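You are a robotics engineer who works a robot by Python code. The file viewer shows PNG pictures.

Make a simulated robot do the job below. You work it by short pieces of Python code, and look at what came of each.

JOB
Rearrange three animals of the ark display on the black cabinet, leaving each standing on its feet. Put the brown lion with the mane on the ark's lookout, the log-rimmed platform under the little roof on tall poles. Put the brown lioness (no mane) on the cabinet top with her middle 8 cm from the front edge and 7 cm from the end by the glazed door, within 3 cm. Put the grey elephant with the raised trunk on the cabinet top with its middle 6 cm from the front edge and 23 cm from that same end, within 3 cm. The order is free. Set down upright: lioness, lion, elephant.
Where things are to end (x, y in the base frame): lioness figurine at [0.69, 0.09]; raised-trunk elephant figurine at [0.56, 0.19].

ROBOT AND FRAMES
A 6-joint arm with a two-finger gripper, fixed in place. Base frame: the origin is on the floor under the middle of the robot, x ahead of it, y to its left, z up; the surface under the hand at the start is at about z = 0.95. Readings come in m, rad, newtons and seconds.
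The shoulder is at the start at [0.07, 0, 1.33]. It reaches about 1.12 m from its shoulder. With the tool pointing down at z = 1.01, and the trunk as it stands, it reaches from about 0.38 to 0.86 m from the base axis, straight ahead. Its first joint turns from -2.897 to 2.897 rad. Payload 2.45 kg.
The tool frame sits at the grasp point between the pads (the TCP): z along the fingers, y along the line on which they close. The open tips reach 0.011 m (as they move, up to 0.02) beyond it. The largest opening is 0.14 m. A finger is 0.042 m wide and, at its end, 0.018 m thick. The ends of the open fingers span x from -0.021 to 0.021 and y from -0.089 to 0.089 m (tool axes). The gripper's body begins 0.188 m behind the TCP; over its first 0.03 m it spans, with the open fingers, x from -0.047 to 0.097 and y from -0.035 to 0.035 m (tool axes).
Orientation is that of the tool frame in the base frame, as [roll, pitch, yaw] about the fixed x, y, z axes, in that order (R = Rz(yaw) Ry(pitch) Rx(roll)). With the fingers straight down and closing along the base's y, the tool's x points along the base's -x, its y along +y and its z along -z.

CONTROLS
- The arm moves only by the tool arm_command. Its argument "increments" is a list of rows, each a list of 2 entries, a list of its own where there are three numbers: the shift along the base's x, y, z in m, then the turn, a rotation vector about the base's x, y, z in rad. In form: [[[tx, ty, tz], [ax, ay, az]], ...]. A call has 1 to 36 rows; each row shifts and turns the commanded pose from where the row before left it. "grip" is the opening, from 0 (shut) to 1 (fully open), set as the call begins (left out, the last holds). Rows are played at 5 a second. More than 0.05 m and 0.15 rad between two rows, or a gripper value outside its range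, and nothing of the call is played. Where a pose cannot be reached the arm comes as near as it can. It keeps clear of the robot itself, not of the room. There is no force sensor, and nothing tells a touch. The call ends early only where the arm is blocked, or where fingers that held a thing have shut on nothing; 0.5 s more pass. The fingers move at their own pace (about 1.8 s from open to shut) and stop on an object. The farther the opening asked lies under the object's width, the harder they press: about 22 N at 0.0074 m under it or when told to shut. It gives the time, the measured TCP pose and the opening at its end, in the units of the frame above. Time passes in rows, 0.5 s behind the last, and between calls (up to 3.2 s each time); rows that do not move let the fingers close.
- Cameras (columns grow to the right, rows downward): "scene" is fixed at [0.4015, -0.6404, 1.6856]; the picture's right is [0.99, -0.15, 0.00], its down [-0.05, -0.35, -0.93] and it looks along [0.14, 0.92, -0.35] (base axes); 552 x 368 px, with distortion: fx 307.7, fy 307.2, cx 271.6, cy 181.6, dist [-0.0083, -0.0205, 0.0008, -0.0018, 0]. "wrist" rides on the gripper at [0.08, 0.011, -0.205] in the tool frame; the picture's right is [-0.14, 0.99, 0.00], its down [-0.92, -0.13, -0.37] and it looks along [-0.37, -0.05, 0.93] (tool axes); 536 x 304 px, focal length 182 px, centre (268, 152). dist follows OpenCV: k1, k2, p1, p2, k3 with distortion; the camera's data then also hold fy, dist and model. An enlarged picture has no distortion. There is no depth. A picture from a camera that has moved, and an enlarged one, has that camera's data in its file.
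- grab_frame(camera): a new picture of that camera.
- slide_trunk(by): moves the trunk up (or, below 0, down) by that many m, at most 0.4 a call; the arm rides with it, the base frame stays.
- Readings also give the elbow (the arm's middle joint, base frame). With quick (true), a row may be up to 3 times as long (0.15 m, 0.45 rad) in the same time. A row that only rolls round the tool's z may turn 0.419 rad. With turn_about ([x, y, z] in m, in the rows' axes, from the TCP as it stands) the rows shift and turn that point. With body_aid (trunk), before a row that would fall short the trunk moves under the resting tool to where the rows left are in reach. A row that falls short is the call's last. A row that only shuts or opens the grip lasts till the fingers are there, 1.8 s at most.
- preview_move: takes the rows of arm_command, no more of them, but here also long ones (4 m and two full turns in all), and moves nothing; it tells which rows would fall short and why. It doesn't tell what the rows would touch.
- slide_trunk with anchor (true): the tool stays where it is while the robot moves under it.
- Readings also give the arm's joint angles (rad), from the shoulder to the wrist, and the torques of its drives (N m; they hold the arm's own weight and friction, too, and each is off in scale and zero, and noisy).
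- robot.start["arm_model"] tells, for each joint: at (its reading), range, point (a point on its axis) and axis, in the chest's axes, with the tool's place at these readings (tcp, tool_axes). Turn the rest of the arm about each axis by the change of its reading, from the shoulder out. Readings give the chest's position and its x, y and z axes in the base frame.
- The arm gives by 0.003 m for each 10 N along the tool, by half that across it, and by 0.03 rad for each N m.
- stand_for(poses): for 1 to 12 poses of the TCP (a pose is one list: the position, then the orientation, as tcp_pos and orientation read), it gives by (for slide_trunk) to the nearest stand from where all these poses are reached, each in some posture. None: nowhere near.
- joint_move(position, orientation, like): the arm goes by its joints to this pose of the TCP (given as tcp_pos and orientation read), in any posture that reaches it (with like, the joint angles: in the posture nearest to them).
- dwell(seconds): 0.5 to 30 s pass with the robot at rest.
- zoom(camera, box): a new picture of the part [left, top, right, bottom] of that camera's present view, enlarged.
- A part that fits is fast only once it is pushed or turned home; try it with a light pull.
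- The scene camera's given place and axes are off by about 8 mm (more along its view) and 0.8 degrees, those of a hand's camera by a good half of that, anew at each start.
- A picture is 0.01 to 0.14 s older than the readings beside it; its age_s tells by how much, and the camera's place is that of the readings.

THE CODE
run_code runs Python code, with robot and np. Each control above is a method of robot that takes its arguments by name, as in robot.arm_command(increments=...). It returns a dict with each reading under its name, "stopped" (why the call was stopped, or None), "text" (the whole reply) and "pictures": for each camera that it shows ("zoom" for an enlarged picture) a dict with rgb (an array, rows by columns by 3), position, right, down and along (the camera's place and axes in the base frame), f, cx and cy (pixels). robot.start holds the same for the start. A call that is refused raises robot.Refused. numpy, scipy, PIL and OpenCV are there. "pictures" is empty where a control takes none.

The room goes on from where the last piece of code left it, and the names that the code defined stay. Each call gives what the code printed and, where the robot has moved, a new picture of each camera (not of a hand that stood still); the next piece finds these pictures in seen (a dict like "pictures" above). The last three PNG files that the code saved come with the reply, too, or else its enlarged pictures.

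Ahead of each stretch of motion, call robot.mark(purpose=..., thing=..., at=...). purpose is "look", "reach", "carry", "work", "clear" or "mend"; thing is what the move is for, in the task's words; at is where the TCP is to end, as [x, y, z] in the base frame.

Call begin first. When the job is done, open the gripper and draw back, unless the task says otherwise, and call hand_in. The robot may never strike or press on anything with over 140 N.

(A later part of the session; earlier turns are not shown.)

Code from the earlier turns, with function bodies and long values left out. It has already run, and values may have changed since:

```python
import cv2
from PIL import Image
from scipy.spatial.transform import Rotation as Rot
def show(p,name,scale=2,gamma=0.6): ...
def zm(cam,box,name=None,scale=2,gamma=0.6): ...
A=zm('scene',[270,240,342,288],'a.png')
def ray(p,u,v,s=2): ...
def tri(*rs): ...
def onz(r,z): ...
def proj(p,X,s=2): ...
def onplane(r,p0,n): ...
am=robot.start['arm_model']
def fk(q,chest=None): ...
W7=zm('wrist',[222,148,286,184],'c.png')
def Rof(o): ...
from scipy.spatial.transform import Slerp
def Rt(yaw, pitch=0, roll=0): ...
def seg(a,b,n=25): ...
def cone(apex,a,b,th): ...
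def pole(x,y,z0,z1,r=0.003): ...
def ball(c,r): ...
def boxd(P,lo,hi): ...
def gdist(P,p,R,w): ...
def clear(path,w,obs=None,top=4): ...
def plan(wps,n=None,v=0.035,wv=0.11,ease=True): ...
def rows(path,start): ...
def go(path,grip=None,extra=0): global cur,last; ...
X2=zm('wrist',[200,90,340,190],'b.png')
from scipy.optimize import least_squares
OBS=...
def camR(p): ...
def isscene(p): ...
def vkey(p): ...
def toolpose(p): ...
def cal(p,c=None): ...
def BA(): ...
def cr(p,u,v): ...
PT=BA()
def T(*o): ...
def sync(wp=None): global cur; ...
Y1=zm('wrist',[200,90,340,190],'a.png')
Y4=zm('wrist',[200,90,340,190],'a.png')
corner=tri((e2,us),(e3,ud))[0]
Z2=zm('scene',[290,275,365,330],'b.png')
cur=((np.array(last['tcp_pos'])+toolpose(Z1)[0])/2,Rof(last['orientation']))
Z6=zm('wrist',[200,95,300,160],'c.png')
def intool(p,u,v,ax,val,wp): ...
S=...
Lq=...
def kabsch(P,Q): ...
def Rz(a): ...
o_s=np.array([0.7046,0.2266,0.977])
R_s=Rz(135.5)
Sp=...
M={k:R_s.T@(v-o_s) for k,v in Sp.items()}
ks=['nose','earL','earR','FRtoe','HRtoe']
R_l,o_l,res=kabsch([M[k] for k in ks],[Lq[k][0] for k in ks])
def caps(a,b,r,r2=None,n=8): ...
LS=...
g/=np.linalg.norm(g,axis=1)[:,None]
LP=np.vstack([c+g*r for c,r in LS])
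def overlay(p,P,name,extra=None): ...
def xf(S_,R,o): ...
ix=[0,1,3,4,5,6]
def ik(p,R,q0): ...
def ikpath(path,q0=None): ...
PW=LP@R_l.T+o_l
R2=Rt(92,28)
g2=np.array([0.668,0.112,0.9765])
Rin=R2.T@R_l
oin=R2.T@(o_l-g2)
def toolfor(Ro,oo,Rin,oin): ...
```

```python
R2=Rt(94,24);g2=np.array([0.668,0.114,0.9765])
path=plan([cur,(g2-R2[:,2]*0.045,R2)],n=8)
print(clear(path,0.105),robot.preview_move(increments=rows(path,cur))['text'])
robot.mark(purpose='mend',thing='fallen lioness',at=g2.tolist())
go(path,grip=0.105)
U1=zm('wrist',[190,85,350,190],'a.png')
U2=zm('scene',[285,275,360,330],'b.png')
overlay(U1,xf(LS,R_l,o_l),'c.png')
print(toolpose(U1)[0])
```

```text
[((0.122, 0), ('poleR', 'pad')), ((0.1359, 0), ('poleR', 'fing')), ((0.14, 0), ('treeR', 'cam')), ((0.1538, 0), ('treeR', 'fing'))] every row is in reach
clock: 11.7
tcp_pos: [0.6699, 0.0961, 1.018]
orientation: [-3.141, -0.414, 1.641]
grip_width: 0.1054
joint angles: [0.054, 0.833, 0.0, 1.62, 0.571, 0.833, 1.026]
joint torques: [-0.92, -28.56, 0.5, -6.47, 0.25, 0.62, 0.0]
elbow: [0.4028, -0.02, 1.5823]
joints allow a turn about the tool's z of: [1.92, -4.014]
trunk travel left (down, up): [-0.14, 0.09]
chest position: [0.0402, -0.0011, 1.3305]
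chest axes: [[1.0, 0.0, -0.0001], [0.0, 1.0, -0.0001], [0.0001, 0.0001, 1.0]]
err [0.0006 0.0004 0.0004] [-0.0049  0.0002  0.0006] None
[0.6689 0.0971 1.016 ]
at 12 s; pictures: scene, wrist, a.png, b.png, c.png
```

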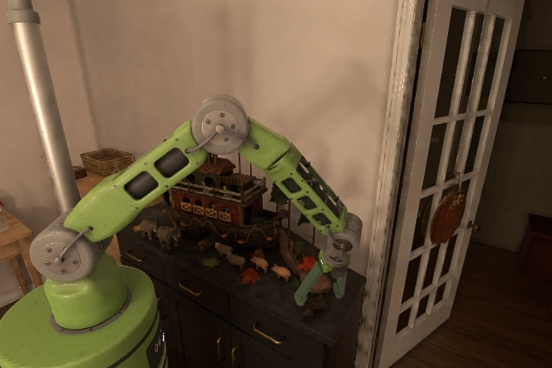

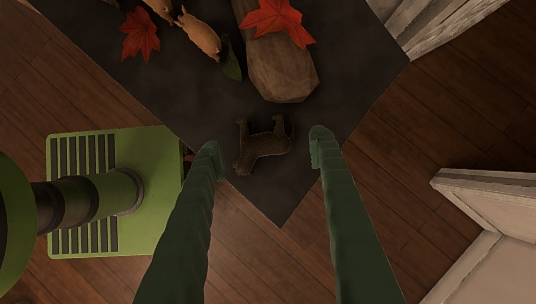

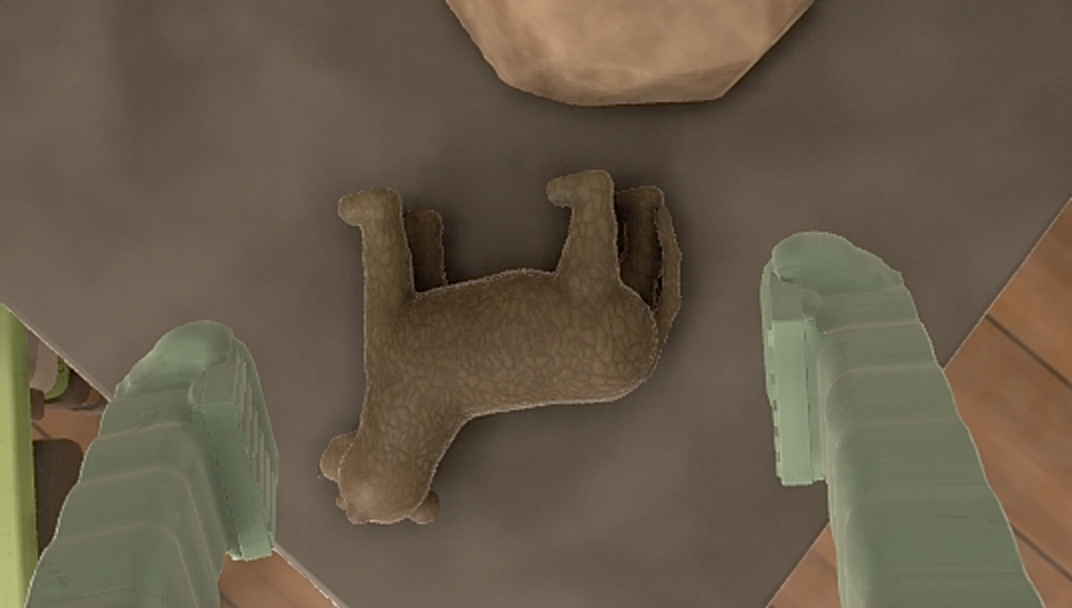

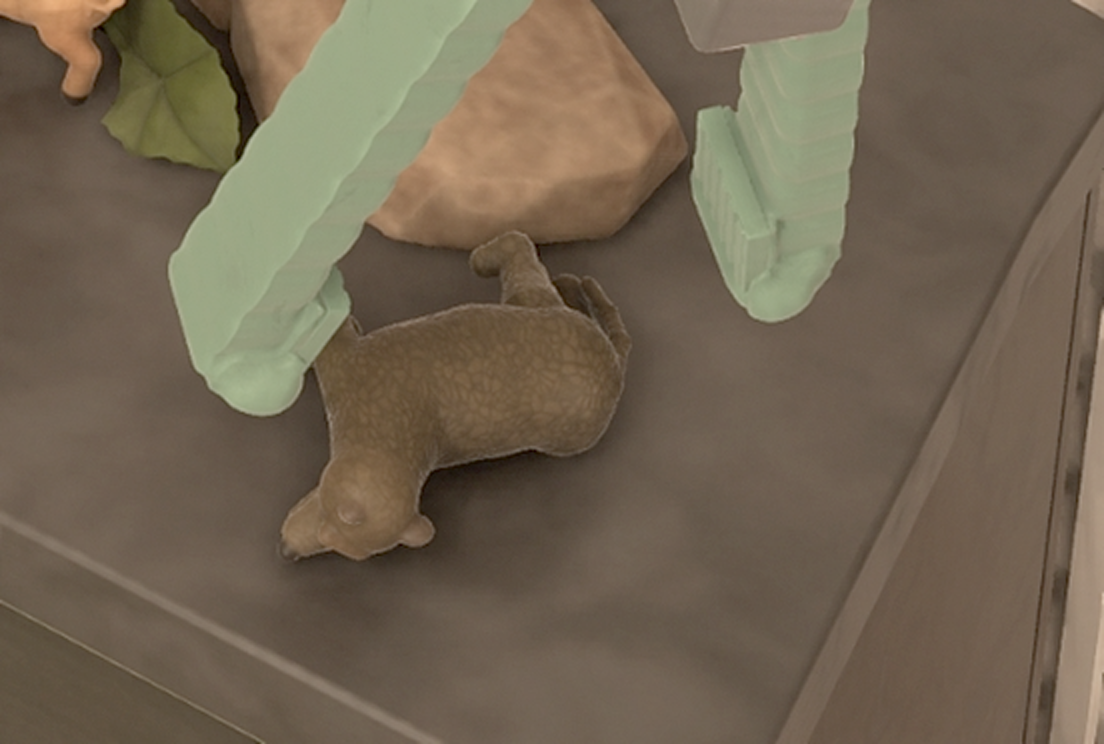

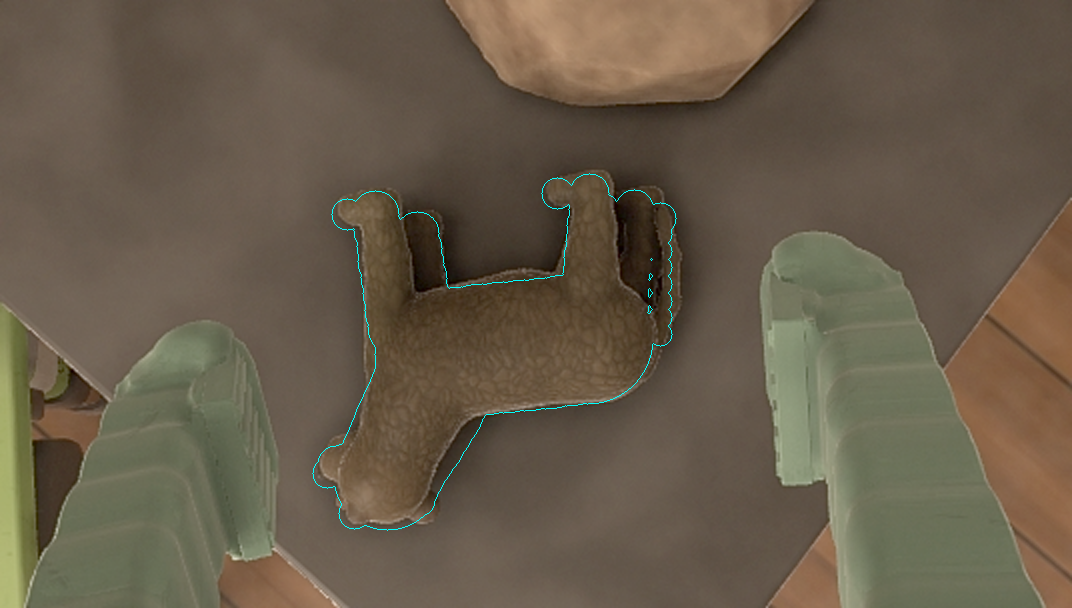

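```python
for uv,z in [((361,230),.974),((364,290),.976),((365,340),.972),((366,385),.968),((358,425),.968),((676,250),.965),((682,300),.966),((668,335),.967),((655,365),.967),((657,325),.967)]:
    P=onz(cr(U1,*uv),z);print(uv,P,R2.T@(P-g2))
print('tail bulge',T((U1,673,300),(U2,621,335)),'tail tip',T((U1,663,212),(U2,588,284)))
print('pad corner',R2.T@(T((U2,748,238),(U1,778,484))[0]-toolpose(U1)[0]),R2.T@(T((U2,699,110),(U1,776,322))[0]-toolpose(U1)[0]))
print([intool(U2,*uv,0,-0.0165,U1) for uv in [(746,287),(765,321),(745,305)]])
```

```text
(361, 230) [0.6325 0.142  0.974 ] [ 0.0268 -0.0335  0.0147]
(364, 290) [0.6327 0.1268 0.976 ] [ 0.0137 -0.0343  0.0066]
(365, 340) [0.6315 0.1149 0.972 ] [ 0.0013 -0.0364  0.0055]
(366, 385) [0.6302 0.1039 0.968 ] [-0.0103 -0.0384  0.0047]
(358, 425) [0.6276 0.0939 0.968 ] [-0.0192 -0.0417  0.0008]
(676, 250) [0.7105 0.1328 0.965 ] [0.0097 0.0437 0.0169]
(682, 300) [0.711  0.1199 0.966 ] [-0.0016  0.0433  0.0108]
(668, 335) [0.7068 0.1113 0.967 ] [-0.0088  0.0385  0.0065]
(655, 365) [0.7031 0.104  0.967 ] [-0.0152  0.0343  0.0036]
(657, 325) [0.7043 0.114  0.967 ] [-0.0062  0.0362  0.0076]
tail bulge (array([0.7082, 0.1198, 0.969 ]), np.float64(0.0003)) tail tip (array([0.7077, 0.1428, 0.9647]), np.float64(0.0003))
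pad corner [-0.0148  0.0491 -0.0254] [ 0.017   0.0498 -0.0252]
[array([-0.0165,  0.0538, -0.0027]), array([-0.0165,  0.0639,  0.0185]), array([-0.0165,  0.056 ,  0.0073])]
at 12 s; pictures: none, as the robot has not moved
```

```python
U3=zm('scene',[327,278,351,302],'a.png')
U4=zm('wrist',[192,135,240,187],'b.png')
def drawpad(p,wp,w,name,slope=None):
    t,R=toolpose(wp);c=cal(p)
    a=(255*(p['rgb']/255.)**0.7).astype(np.uint8);a=cv2.resize(a,None,fx=2,fy=2,interpolation=cv2.INTER_CUBIC)
    sl=(w-0.03)/2/0.2 if slope is None else slope
    for s in (-1,1):
        for z in (-0.02,-0.01,0,0.01,0.015):
            for x in (-0.0165,0.0165):
                uv=proj(c,t+R@[x,s*(w/2+sl*z),z]);cv2.circle(a,tuple(int(round(i)) for i in uv),2,(255,0,0) if z==0 else (0,0,255),-1)
    Image.fromarray(a).save(name)
drawpad(U3,U1,0.105,'a.png');drawpad(U4,U1,0.105,'b.png')
```

```text
at 12 s; pictures: a.png, b.png
```

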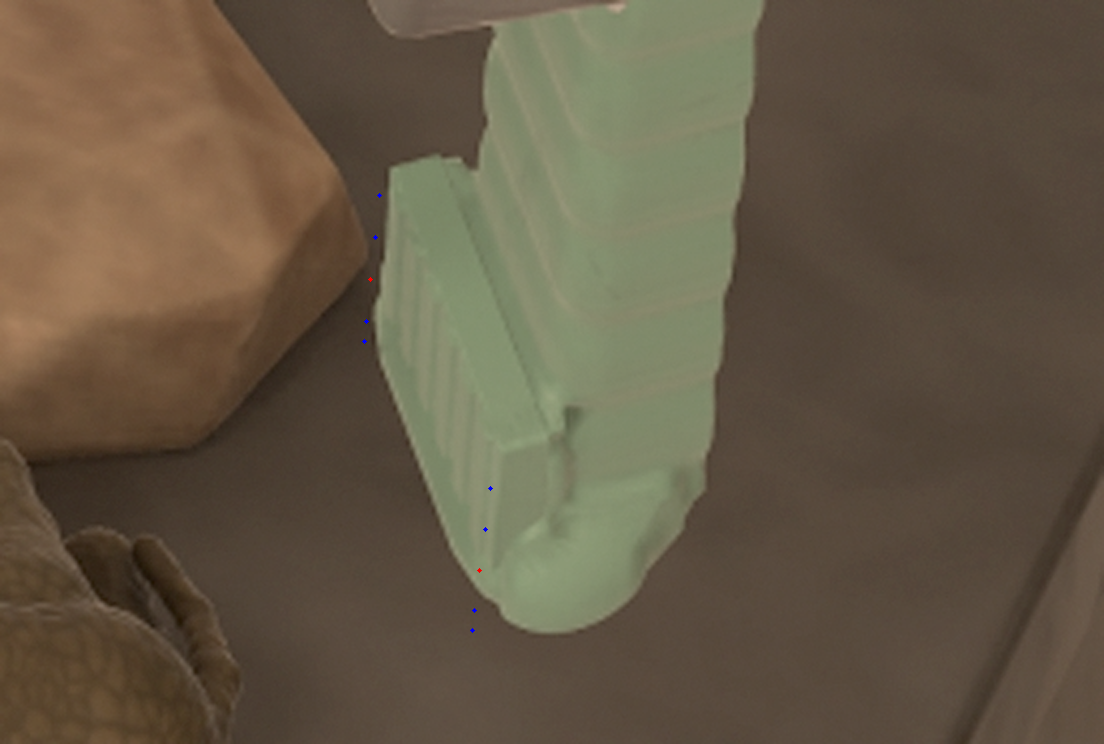

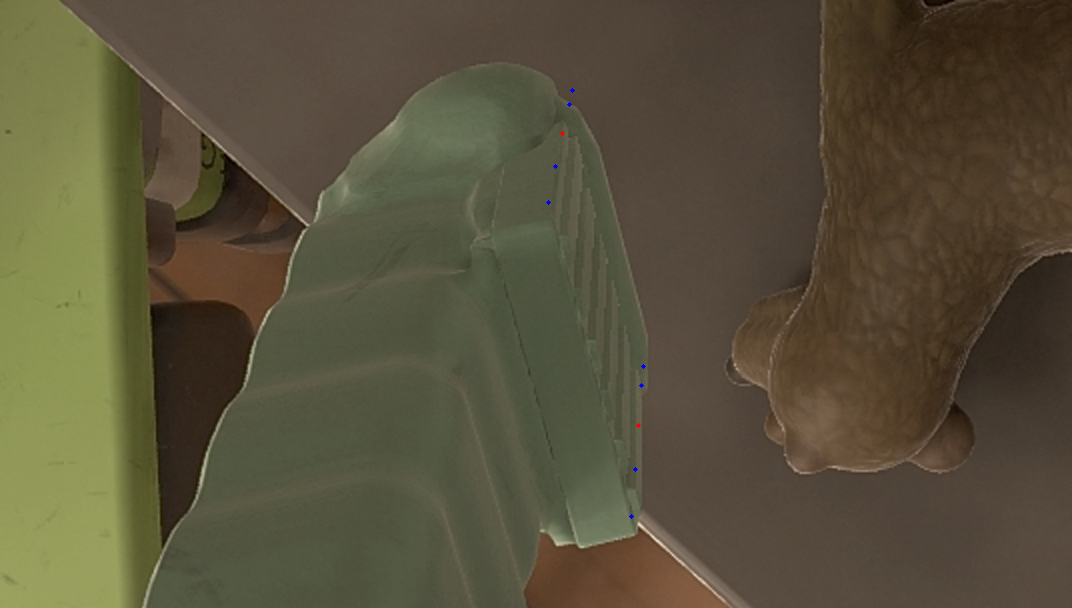

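```python
R2=Rt(94,20);g2=np.array([0.6697,0.119,0.9730])
path=plan([cur,(g2-R2[:,2]*0.02,R2),(g2,R2)],n=6)
robot.mark(purpose='mend',thing='fallen lioness',at=g2.tolist())
go(path)
U5=zm('wrist',[190,85,350,190],'a.png')
go([],grip=0.070,extra=5)
U6=zm('wrist',[190,85,350,190],'b.png')
U7=zm('scene',[285,275,360,330],'c.png')
print(toolpose(U6)[0])
```

```text
clock: 13.3
tcp_pos: [0.6704, 0.1201, 0.9733]
orientation: [-3.14, -0.344, 1.644]
grip_width: 0.1054
joint angles: [-0.019, 0.89, 0.0, 1.618, 0.536, 0.726, 1.098]
joint torques: [-1.06, -28.98, 0.85, -5.69, 0.3, 0.35, 0.01]
elbow: [0.4181, 0.0046, 1.559]
joints allow a turn about the tool's z of: [1.92, -4.014]
trunk travel left (down, up): [-0.14, 0.09]
chest position: [0.04, -0.0014, 1.3305]
chest axes: [[1.0, 0.0, 0.0], [0.0, 1.0, 0.0001], [0.0, -0.0001, 1.0]]
err [0.0007 0.0011 0.0003] [-0.0052  0.0011  0.0039] None
clock: 15.2
tcp_pos: [0.6702, 0.1202, 0.9734]
orientation: [-3.139, -0.347, 1.643]
grip_width: 0.0827
joint angles: [-0.019, 0.89, 0.0, 1.618, 0.536, 0.728, 1.098]
joint torques: [-0.48, -29.3, 0.67, -5.87, 0.2, 0.3, -0.05]
elbow: [0.4193, 0.0057, 1.5607]
joints allow a turn about the tool's z of: [1.92, -4.014]
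trunk travel left (down, up): [-0.14, 0.09]
chest position: [0.04, -0.0012, 1.3305]
chest axes: [[1.0, 0.0, 0.0], [0.0, 1.0, 0.0], [0.0, 0.0, 1.0]]
err [0.0005 0.0012 0.0004] [-0.0022  0.0023  0.0033] None
[0.6689 0.1207 0.9731]
at 15 s; pictures: scene, wrist, a.png, b.png, c.png
```

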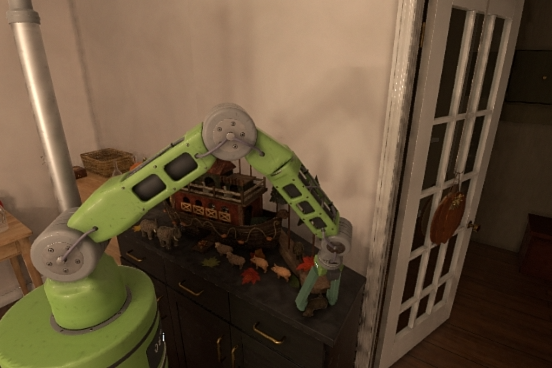

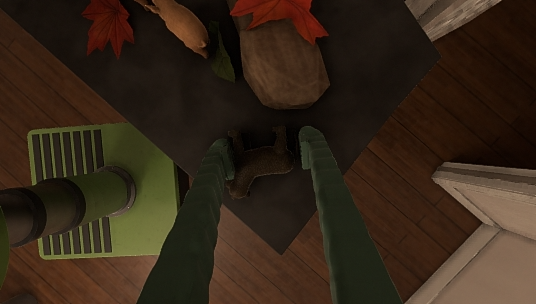

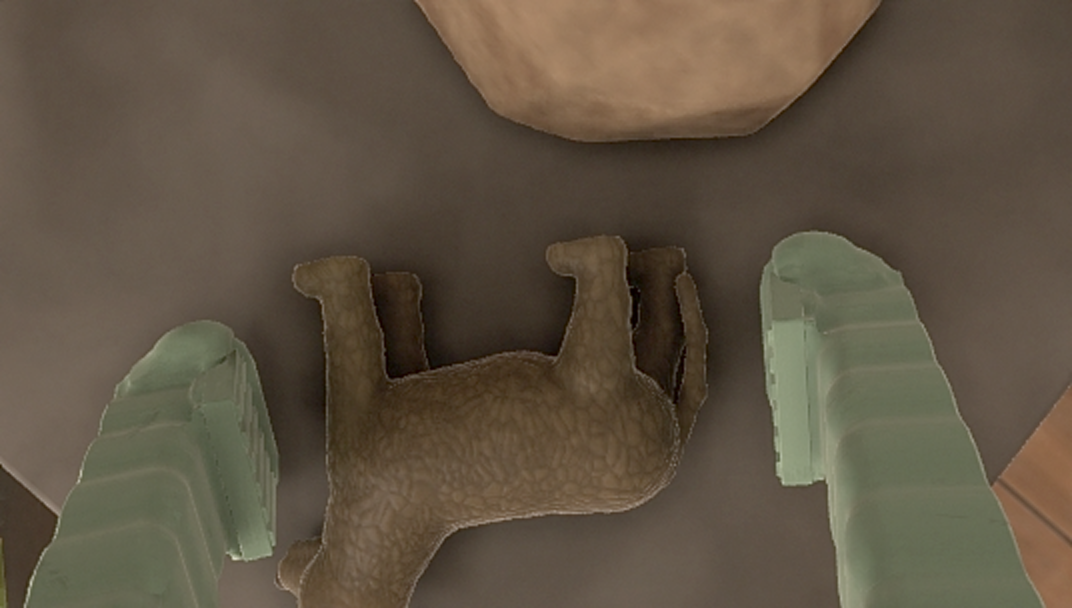

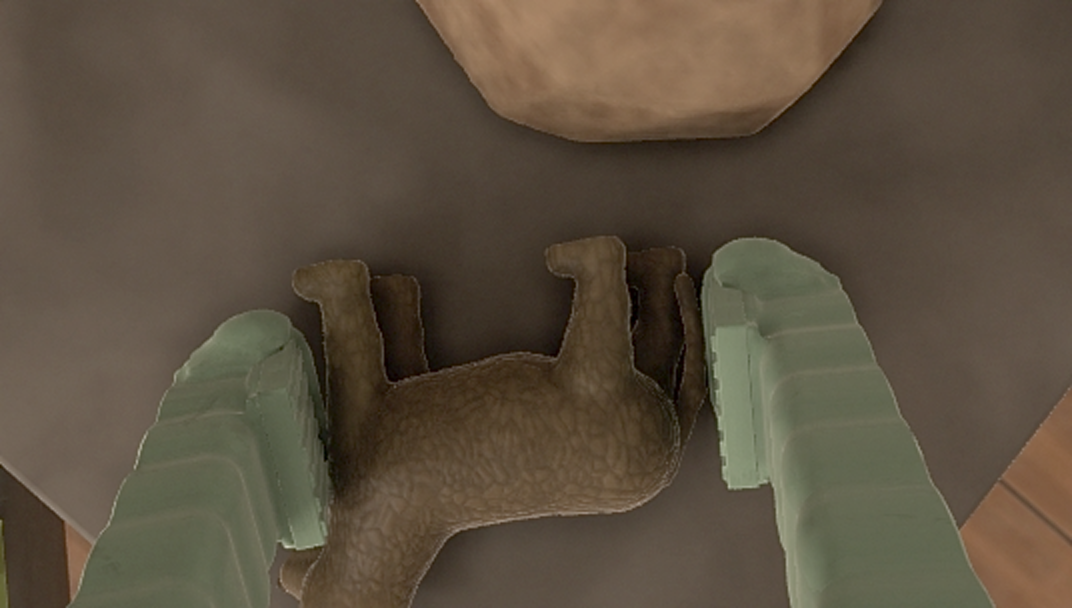

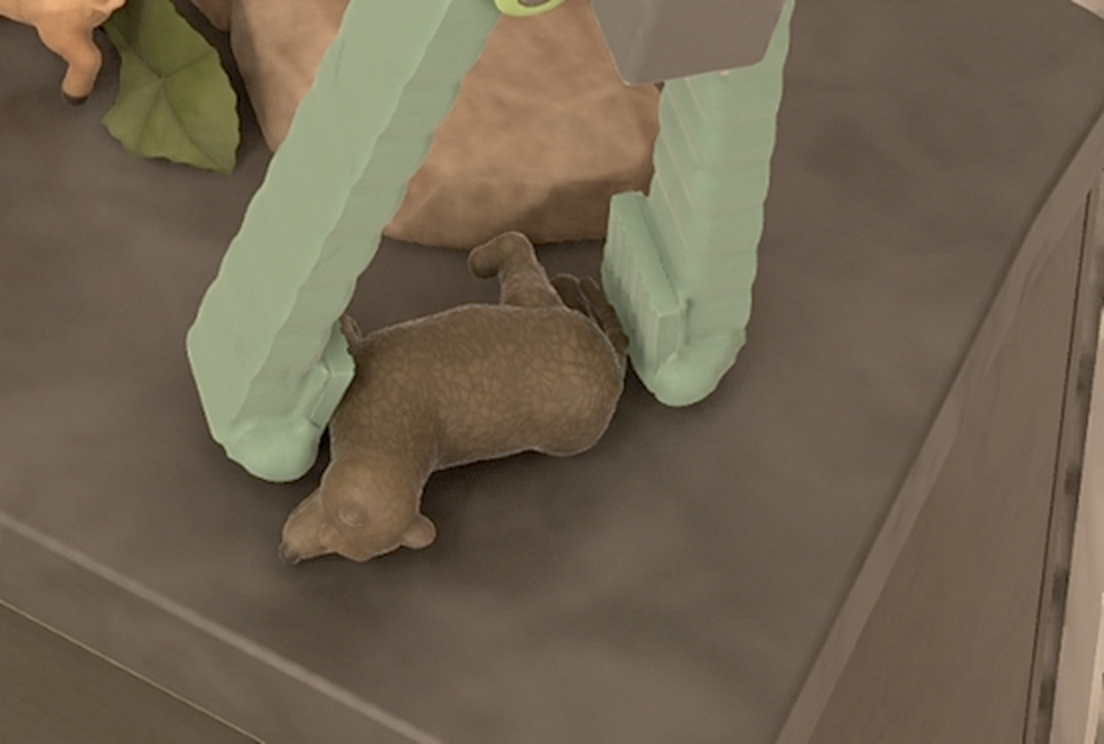

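```python
tg,Rg=toolpose(U6)
Rin=Rg.T@R_l;oin=Rg.T@(o_l-tg)
pf,Rf=toolfor(Rz(338),np.array([0.682,0.096,0.951]),Rin,oin)
sl=Slerp([0,1],Rot.from_matrix([R2,Rf]))
tot=Rot.from_matrix(Rf@R2.T).magnitude();print(tot,pf,-Rf[:,2])
PH=LP@Rin.T+oin
def lowest(R): return (PH@R.T)[:,2].min()
print([round(lowest(sl(u).as_matrix()),3) for u in np.linspace(0,1,11)])
pa=np.array([0.675,0.110,0.993]);Ra=sl(0.08).as_matrix()
pathA=plan([cur,(g2+[0.001,-0.001,0.009],R2),(pa,Ra)],n=5)
pathB=plan([(pa,Ra),([pf[0],pf[1]+0.004,1.0],sl(0.5).as_matrix()),(pf+[0,0,0.014],Rf)],wv=0.13)
Q=ikpath(pathA+pathB);print(len(pathB),np.abs(np.diff(Q,axis=0)).max(0),Q[-1])
print([round(p[2]+lowest(R)-0.95,3) for p,R in pathA+pathB])
print(robot.preview_move(increments=rows(pathA+pathB,cur))['text'])
robot.mark(purpose='mend',thing='fallen lioness',at=pf.tolist())
go(pathA)
U8=zm('wrist',[190,85,350,190],'a.png')
U9=zm('scene',[285,275,360,330],'b.png')
```

```text
2.816098085302422 [0.6804 0.0912 0.983 ] [-0.3609 -0.8108  0.4609]
[np.float64(-0.025), np.float64(-0.031), np.float64(-0.037), np.float64(-0.042), np.float64(-0.046), np.float64(-0.048), np.float64(-0.048), np.float64(-0.046), np.float64(-0.043), np.float64(-0.038), np.float64(-0.033)]
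25 [0.0276 0.0274 0.     0.039  0.2058 0.0679 0.3283] [ 0.3255  1.048   0.      1.821   1.5204  1.0861 -2.8771]
[np.float64(0.007), np.float64(0.011), np.float64(0.013), np.float64(0.013), np.float64(0.013), np.float64(0.012), np.float64(0.012), np.float64(0.011), np.float64(0.01), np.float64(0.009), np.float64(0.008), np.float64(0.007), np.float64(0.005), np.float64(0.004), np.float64(0.003), np.float64(0.003), np.float64(0.002), np.float64(0.002), np.float64(0.002), np.float64(0.003), np.float64(0.004), np.float64(0.005), np.float64(0.006), np.float64(0.008), np.float64(0.009), np.float64(0.011), np.float64(0.012), np.float64(0.013), np.float64(0.014), np.float64(0.014)]
every row is in reach
clock: 16.6
tcp_pos: [0.6751, 0.1098, 0.9935]
orientation: [2.995, -0.295, 1.862]
grip_width: 0.0827
joint angles: [-0.014, 0.817, 0.0, 1.705, 0.565, 0.632, 0.855]
joint torques: [-1.05, -29.58, 0.22, -6.21, 0.27, 0.41, -0.02]
elbow: [0.3971, 0.0037, 1.5833]
joints allow a turn about the tool's z of: [2.094, -3.84]
trunk travel left (down, up): [-0.14, 0.09]
chest position: [0.0401, -0.0014, 1.3305]
chest axes: [[1.0, 0.0, -0.0001], [0.0, 1.0, 0.0002], [0.0001, -0.0002, 1.0]]
err [ 0.0001 -0.0002  0.0005] [-0.0009  0.0013  0.007 ] None
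at 17 s; pictures: scene, wrist, a.png, b.png
```

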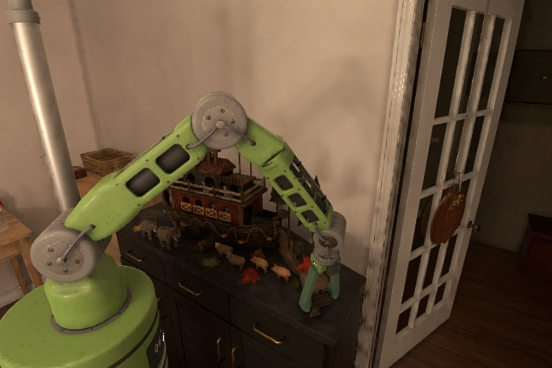

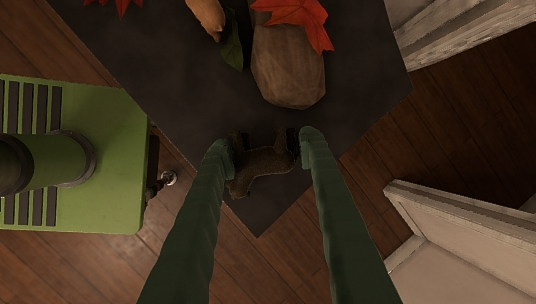

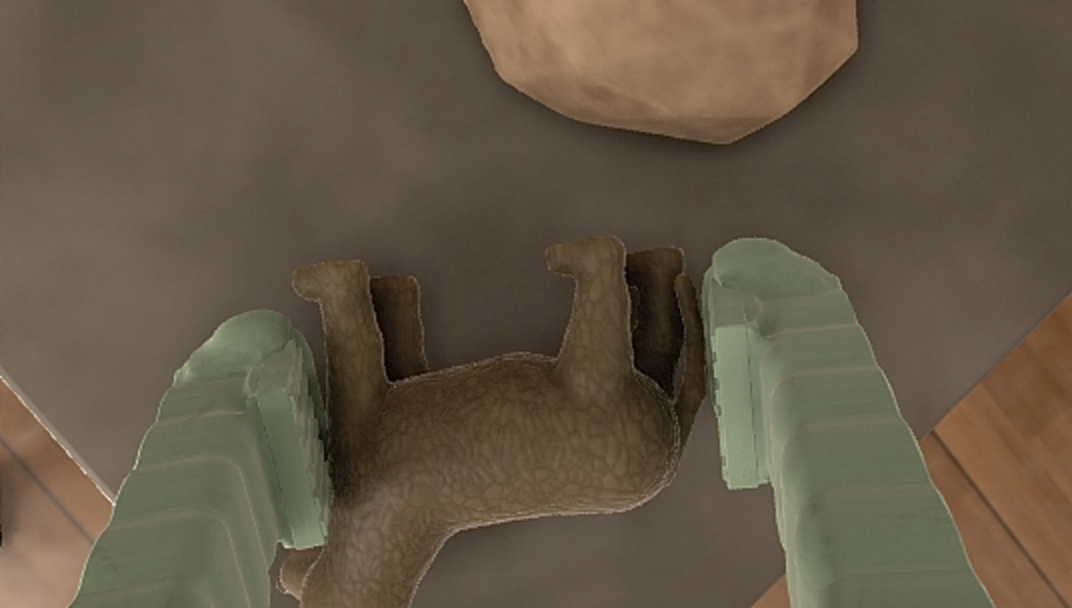

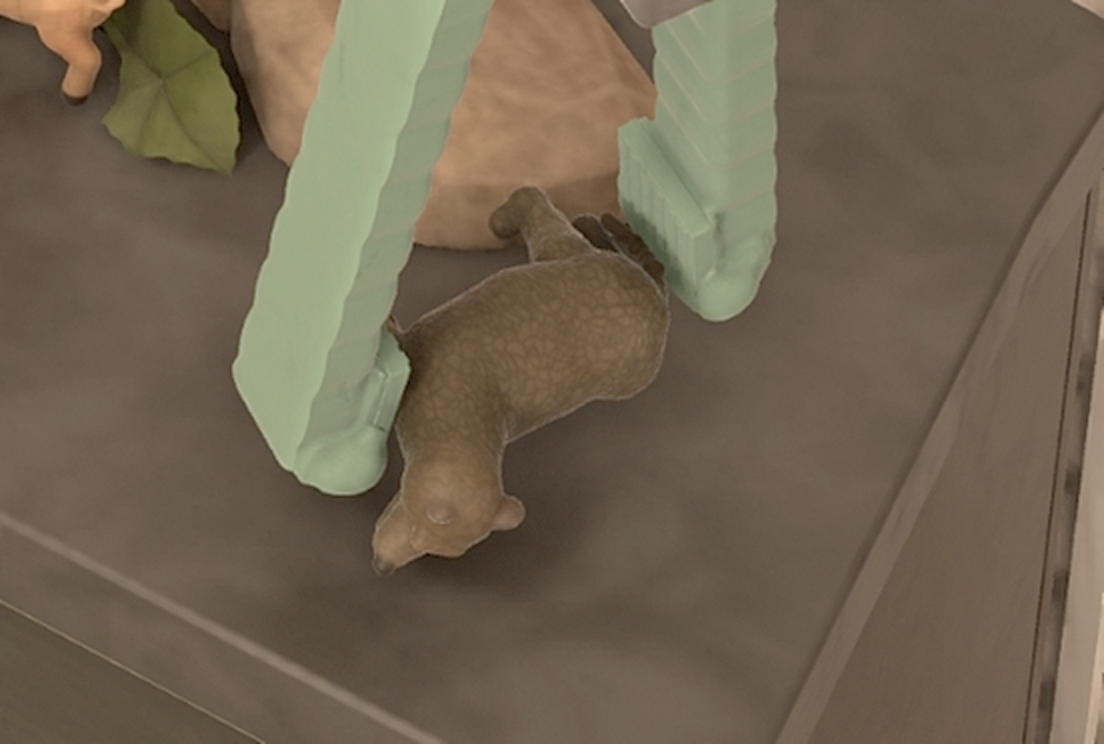

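```python
pf,Rf=toolfor(Rz(338),np.array([0.680,0.094,0.951]),Rin,oin)
pathB=plan([(pa,Ra),([pf[0],pf[1]+0.004,1.014],sl(0.52).as_matrix()),(pf+[0,0,0.011],Rf)],wv=0.13)
print([round(float(p[2]+lowest(R)-0.95),3) for p,R in pathB])
FP=np.array([[x,y,z] for x in(-.021,.021) for y in(-.064,.064) for z in(0.012,0.018)])
print([round(float(p[2]+(FP@R.T)[:,2].min()-0.95),3) for p,R in pathB])
print(clear(pathB,0.083),robot.preview_move(increments=rows(pathB,cur))['text'])
```

```text
[0.013, 0.014, 0.015, 0.016, 0.016, 0.016, 0.017, 0.017, 0.017, 0.017, 0.016, 0.016, 0.016, 0.016, 0.015, 0.015, 0.015, 0.015, 0.015, 0.014, 0.014, 0.014, 0.013, 0.012, 0.011]
[0.011, 0.011, 0.011, 0.011, 0.012, 0.012, 0.013, 0.013, 0.012, 0.011, 0.01, 0.009, 0.008, 0.008, 0.009, 0.009, 0.011, 0.012, 0.013, 0.015, 0.016, 0.017, 0.018, 0.018, 0.015]
[((0.126, 8), ('poleR', 'pad')), ((0.1311, 0), ('treeR', 'cam')), ((0.1379, 8), ('poleR', 'fing')), ((0.1495, 0), ('poleR', 'cam'))] every row is in reach
at 17 s; pictures: scene, wrist
```

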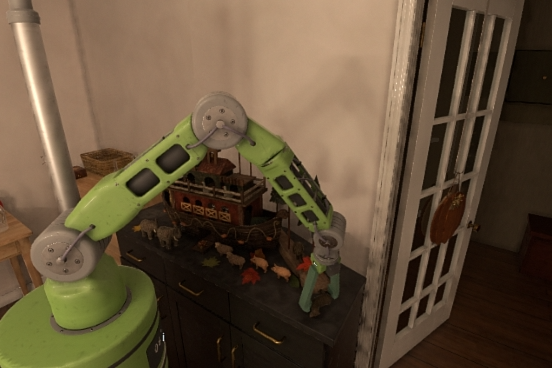

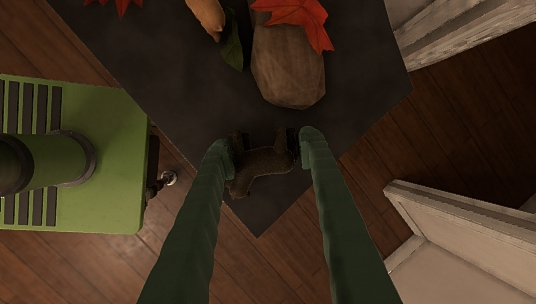

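```python
pathB=plan([(pa,Ra),([pf[0],pf[1]+0.004,1.018],sl(0.52).as_matrix()),(pf+[0,0,0.010],Rf)],wv=0.13)
robot.mark(purpose='mend',thing='fallen lioness, stood upright at her place',at=pf.tolist())
go(pathB)
V1=zm('wrist',[190,100,350,205],'a.png')
V2=zm('scene',[285,265,360,325],'b.png')
V3=zm('wrist',[0,0,536,304],'c.png')
print(toolpose(V1)[0])
```

```text
clock: 22.0
tcp_pos: [0.6784, 0.0903, 0.9936]
orientation: [-3.052, 1.087, -1.893]
grip_width: 0.0827
joint angles: [0.33, 1.052, 0.0, 1.826, 1.524, 1.084, -2.89]
joint torques: [-0.95, -29.47, 0.58, -3.12, 0.19, 2.1, -0.1]
elbow: [0.4315, -0.1249, 1.5009]
joints allow a turn about the tool's z of: [5.76, 0.0]
trunk travel left (down, up): [-0.14, 0.09]
chest position: [0.04, -0.0011, 1.3305]
chest axes: [[1.0, 0.0, 0.0], [0.0, 1.0, -0.0001], [0.0, 0.0001, 1.0]]
err [0.     0.0011 0.0006] [-0.0037 -0.0017 -0.003 ] None
[0.6786 0.0903 0.9924]
at 22 s; pictures: scene, wrist, a.png, b.png, c.png
```

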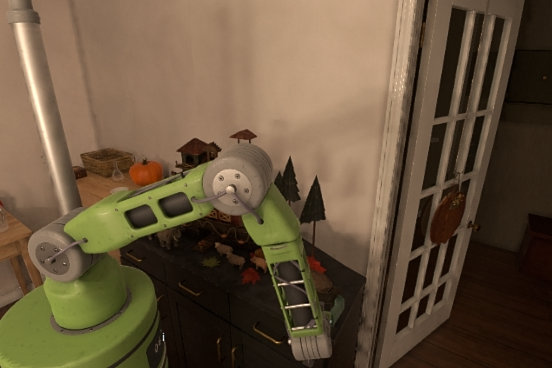

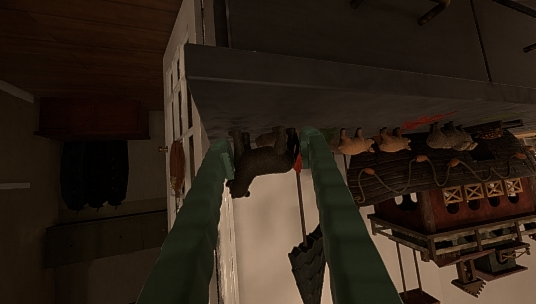

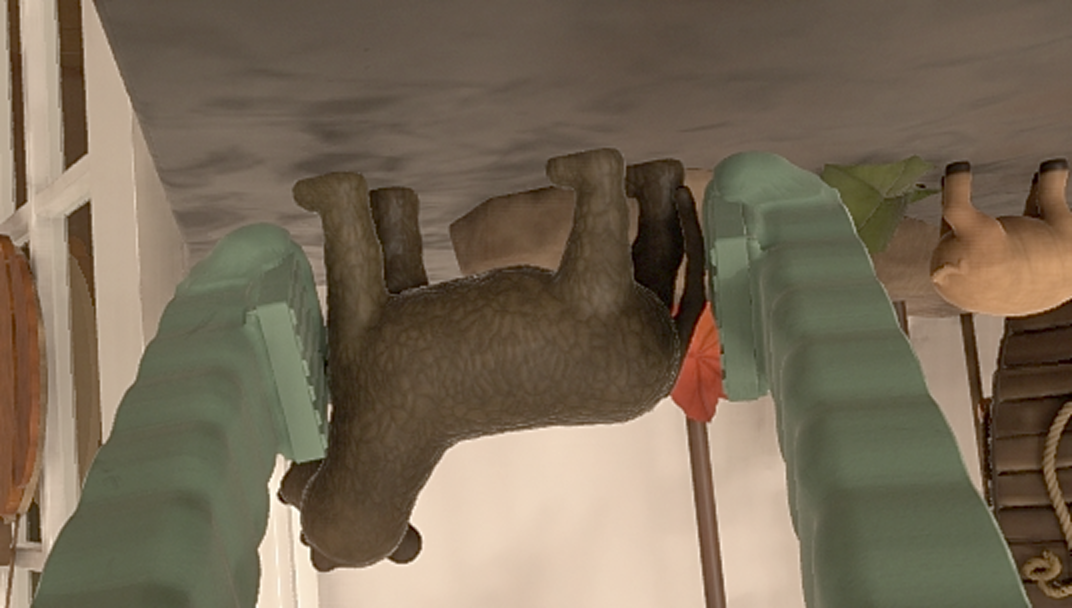

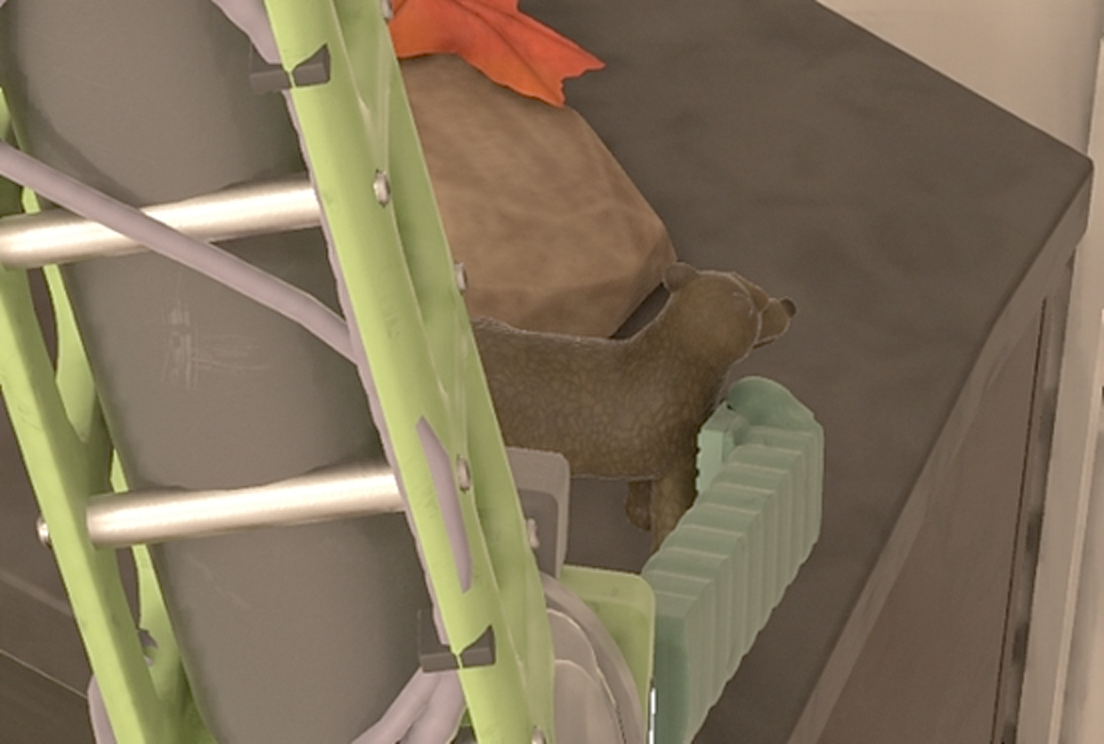

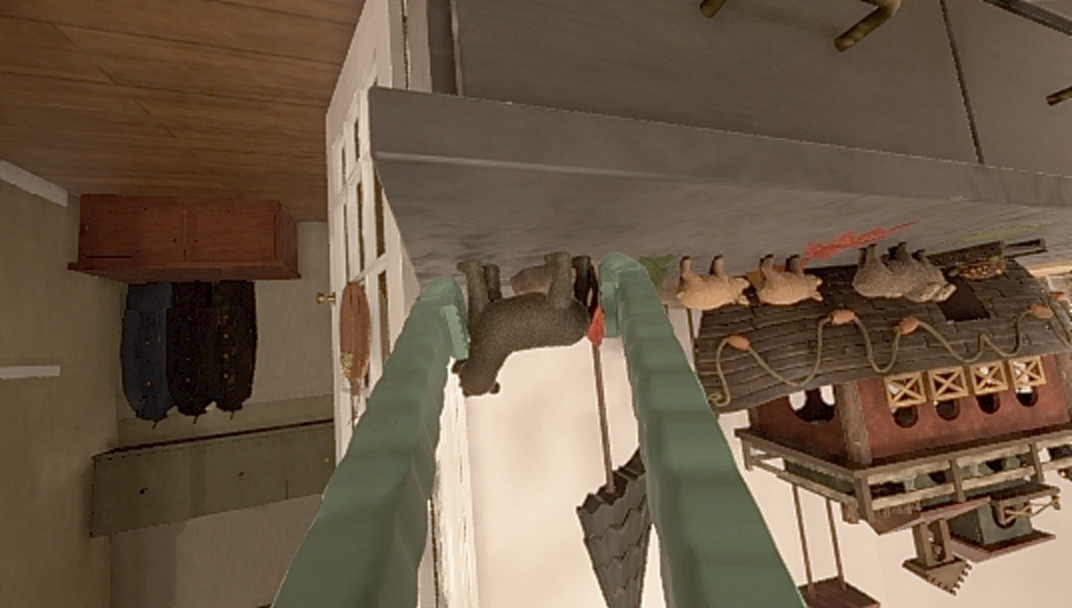

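```python
OBS['gleaf'].append((V1,920,156));OBS['m1'].append((V3,919,222))
for k in ['gleaf','m1']:
    o=OBS[k][-1];print(k,proj(cal(o[0]),PT[k])-o[1:])
print('pig tail',proj(cal(V1),PT['pig tail']))
t,R=toolpose(V1);Ro=R@Rin;oo=t+R@oin;print(oo,Ro)
for nm,uv,l in [('FR toe',(305,177),-.011),('FR heel',(357,172),-.012),('HR toe',(558,156),-.009),('HR heel',(615,148),-.01),('FL',(380,189),.006),('FL heel',(410,187),.006),('HL',(640,163),.006),('HL heel',(678,159),.006)]:
    print(nm,onplane(cr(V1,*uv),oo+Ro[:,1]*l,Ro[:,1]))
print('pig hoof',onplane(cr(V1,958,162),onz(cr(A,262,655),0.95),[0,1,0]))
for k,a,b in [('nose',(786,307),(284,495)),('earL',(679,277),(406,545))]:
    x=T((V2,*a),(V1,*b));print(k,x,Ro.T@(x[0]-oo),M[k])
print('FL heel',Ro.T@(T((V2,640,518),(V1,400,203))[0]-oo))
overlay(V2,xf(LS,Ro,oo),'a.png')
V4=zm('scene',[215,120,275,160],'b.png')
```

```text
gleaf [-99.1321  16.695 ]
m1 [0.1924 3.4137]
pig tail [929.5395 285.0417]
[0.6803 0.0949 0.9604] [[ 0.926   0.3776 -0.0023]
 [-0.3776  0.9259  0.0037]
 [ 0.0035 -0.0026  1.0001]]
FR toe [0.7118 0.0702 0.962 ]
FR heel [0.7012 0.0734 0.9624]
HR toe [0.6645 0.0916 0.9627]
HR heel [0.6534 0.0951 0.9625]
FL [0.7072 0.0904 0.9621]
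FL heel [0.701  0.0929 0.9624]
HL [0.6543 0.112  0.9624]
HL heel [0.6467 0.1151 0.9624]
pig hoof [0.5983 0.2498 0.9477]
nose (array([0.7405, 0.0925, 1.0275]), np.float64(0.0002)) [0.0569 0.0203 0.067 ] [0.0554 0.0188 0.066 ]
earL (array([0.7111, 0.0948, 1.0397]), np.float64(0.0008)) [0.0289 0.0113 0.0793] [0.0295 0.0083 0.0763]
FL heel [0.0235 0.0076 0.0047]
at 22 s; pictures: a.png, b.png
```

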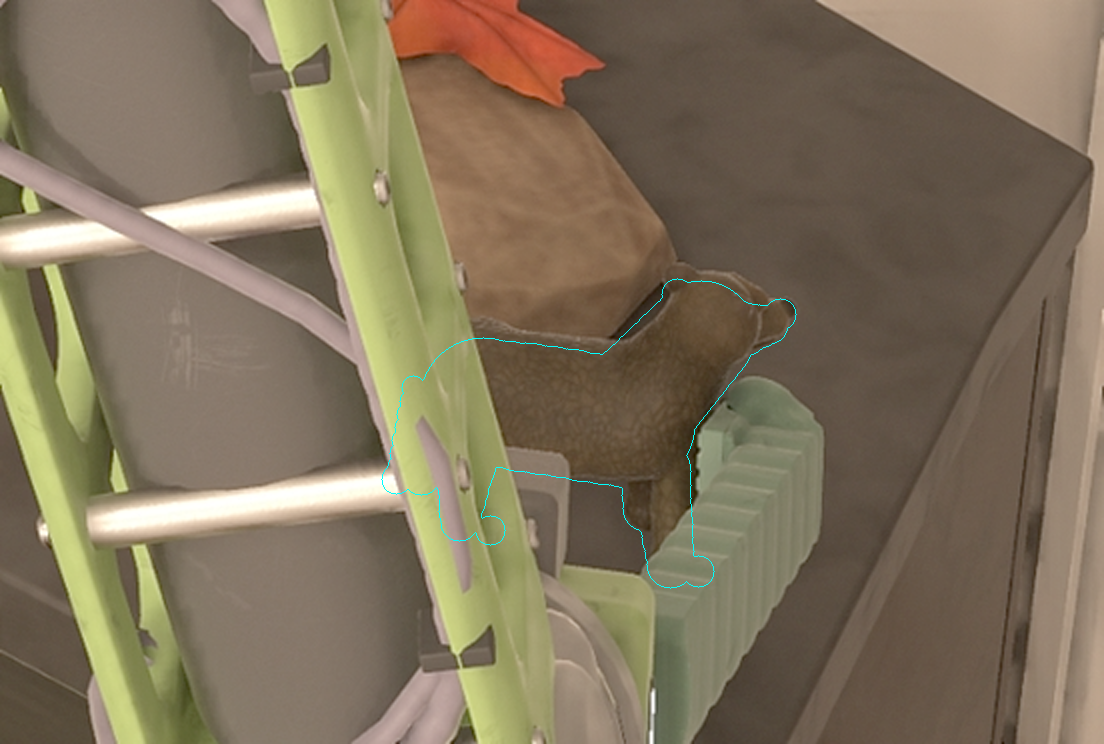

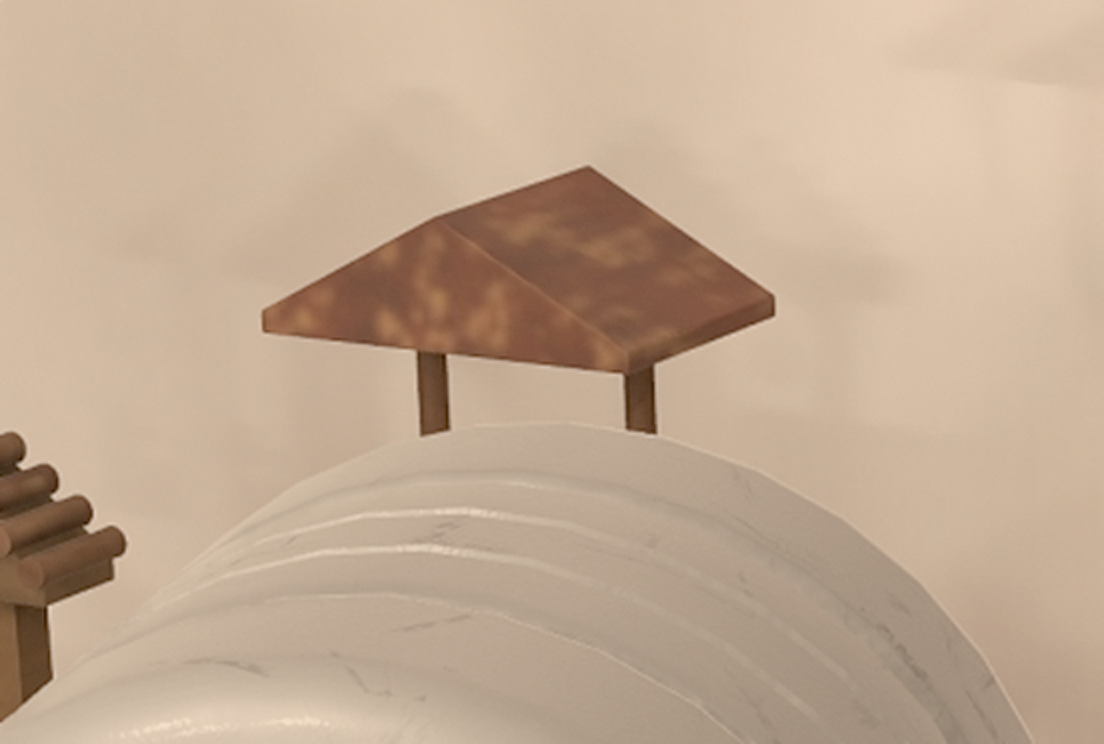

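```python
OBS['gleaf'].pop()
V5=zm('wrist',[315,105,425,168],'a.png')
V6=zm('wrist',[170,35,260,100],'b.png')
V7=zm('wrist',[350,200,536,304],'c.png')
for k in ['gleaf','pig tail','pig ear','m2','m3']: print(k,proj(cal(V5),PT[k]))
print('corner',proj(cal(V6),corner),'cab back',proj(cal(V1),PT['cab back']))
```

```text
gleaf [ 45.4174 239.0753]
pig tail [226.5504 426.334 ]
pig ear [498.815  460.7658]
m2 [1072.5941  115.035 ]
m3 [860.64   175.1017]
corner [267.5693 454.6753] cab back [189.3483 287.7544]
at 22 s; pictures: a.png, b.png, c.png
```

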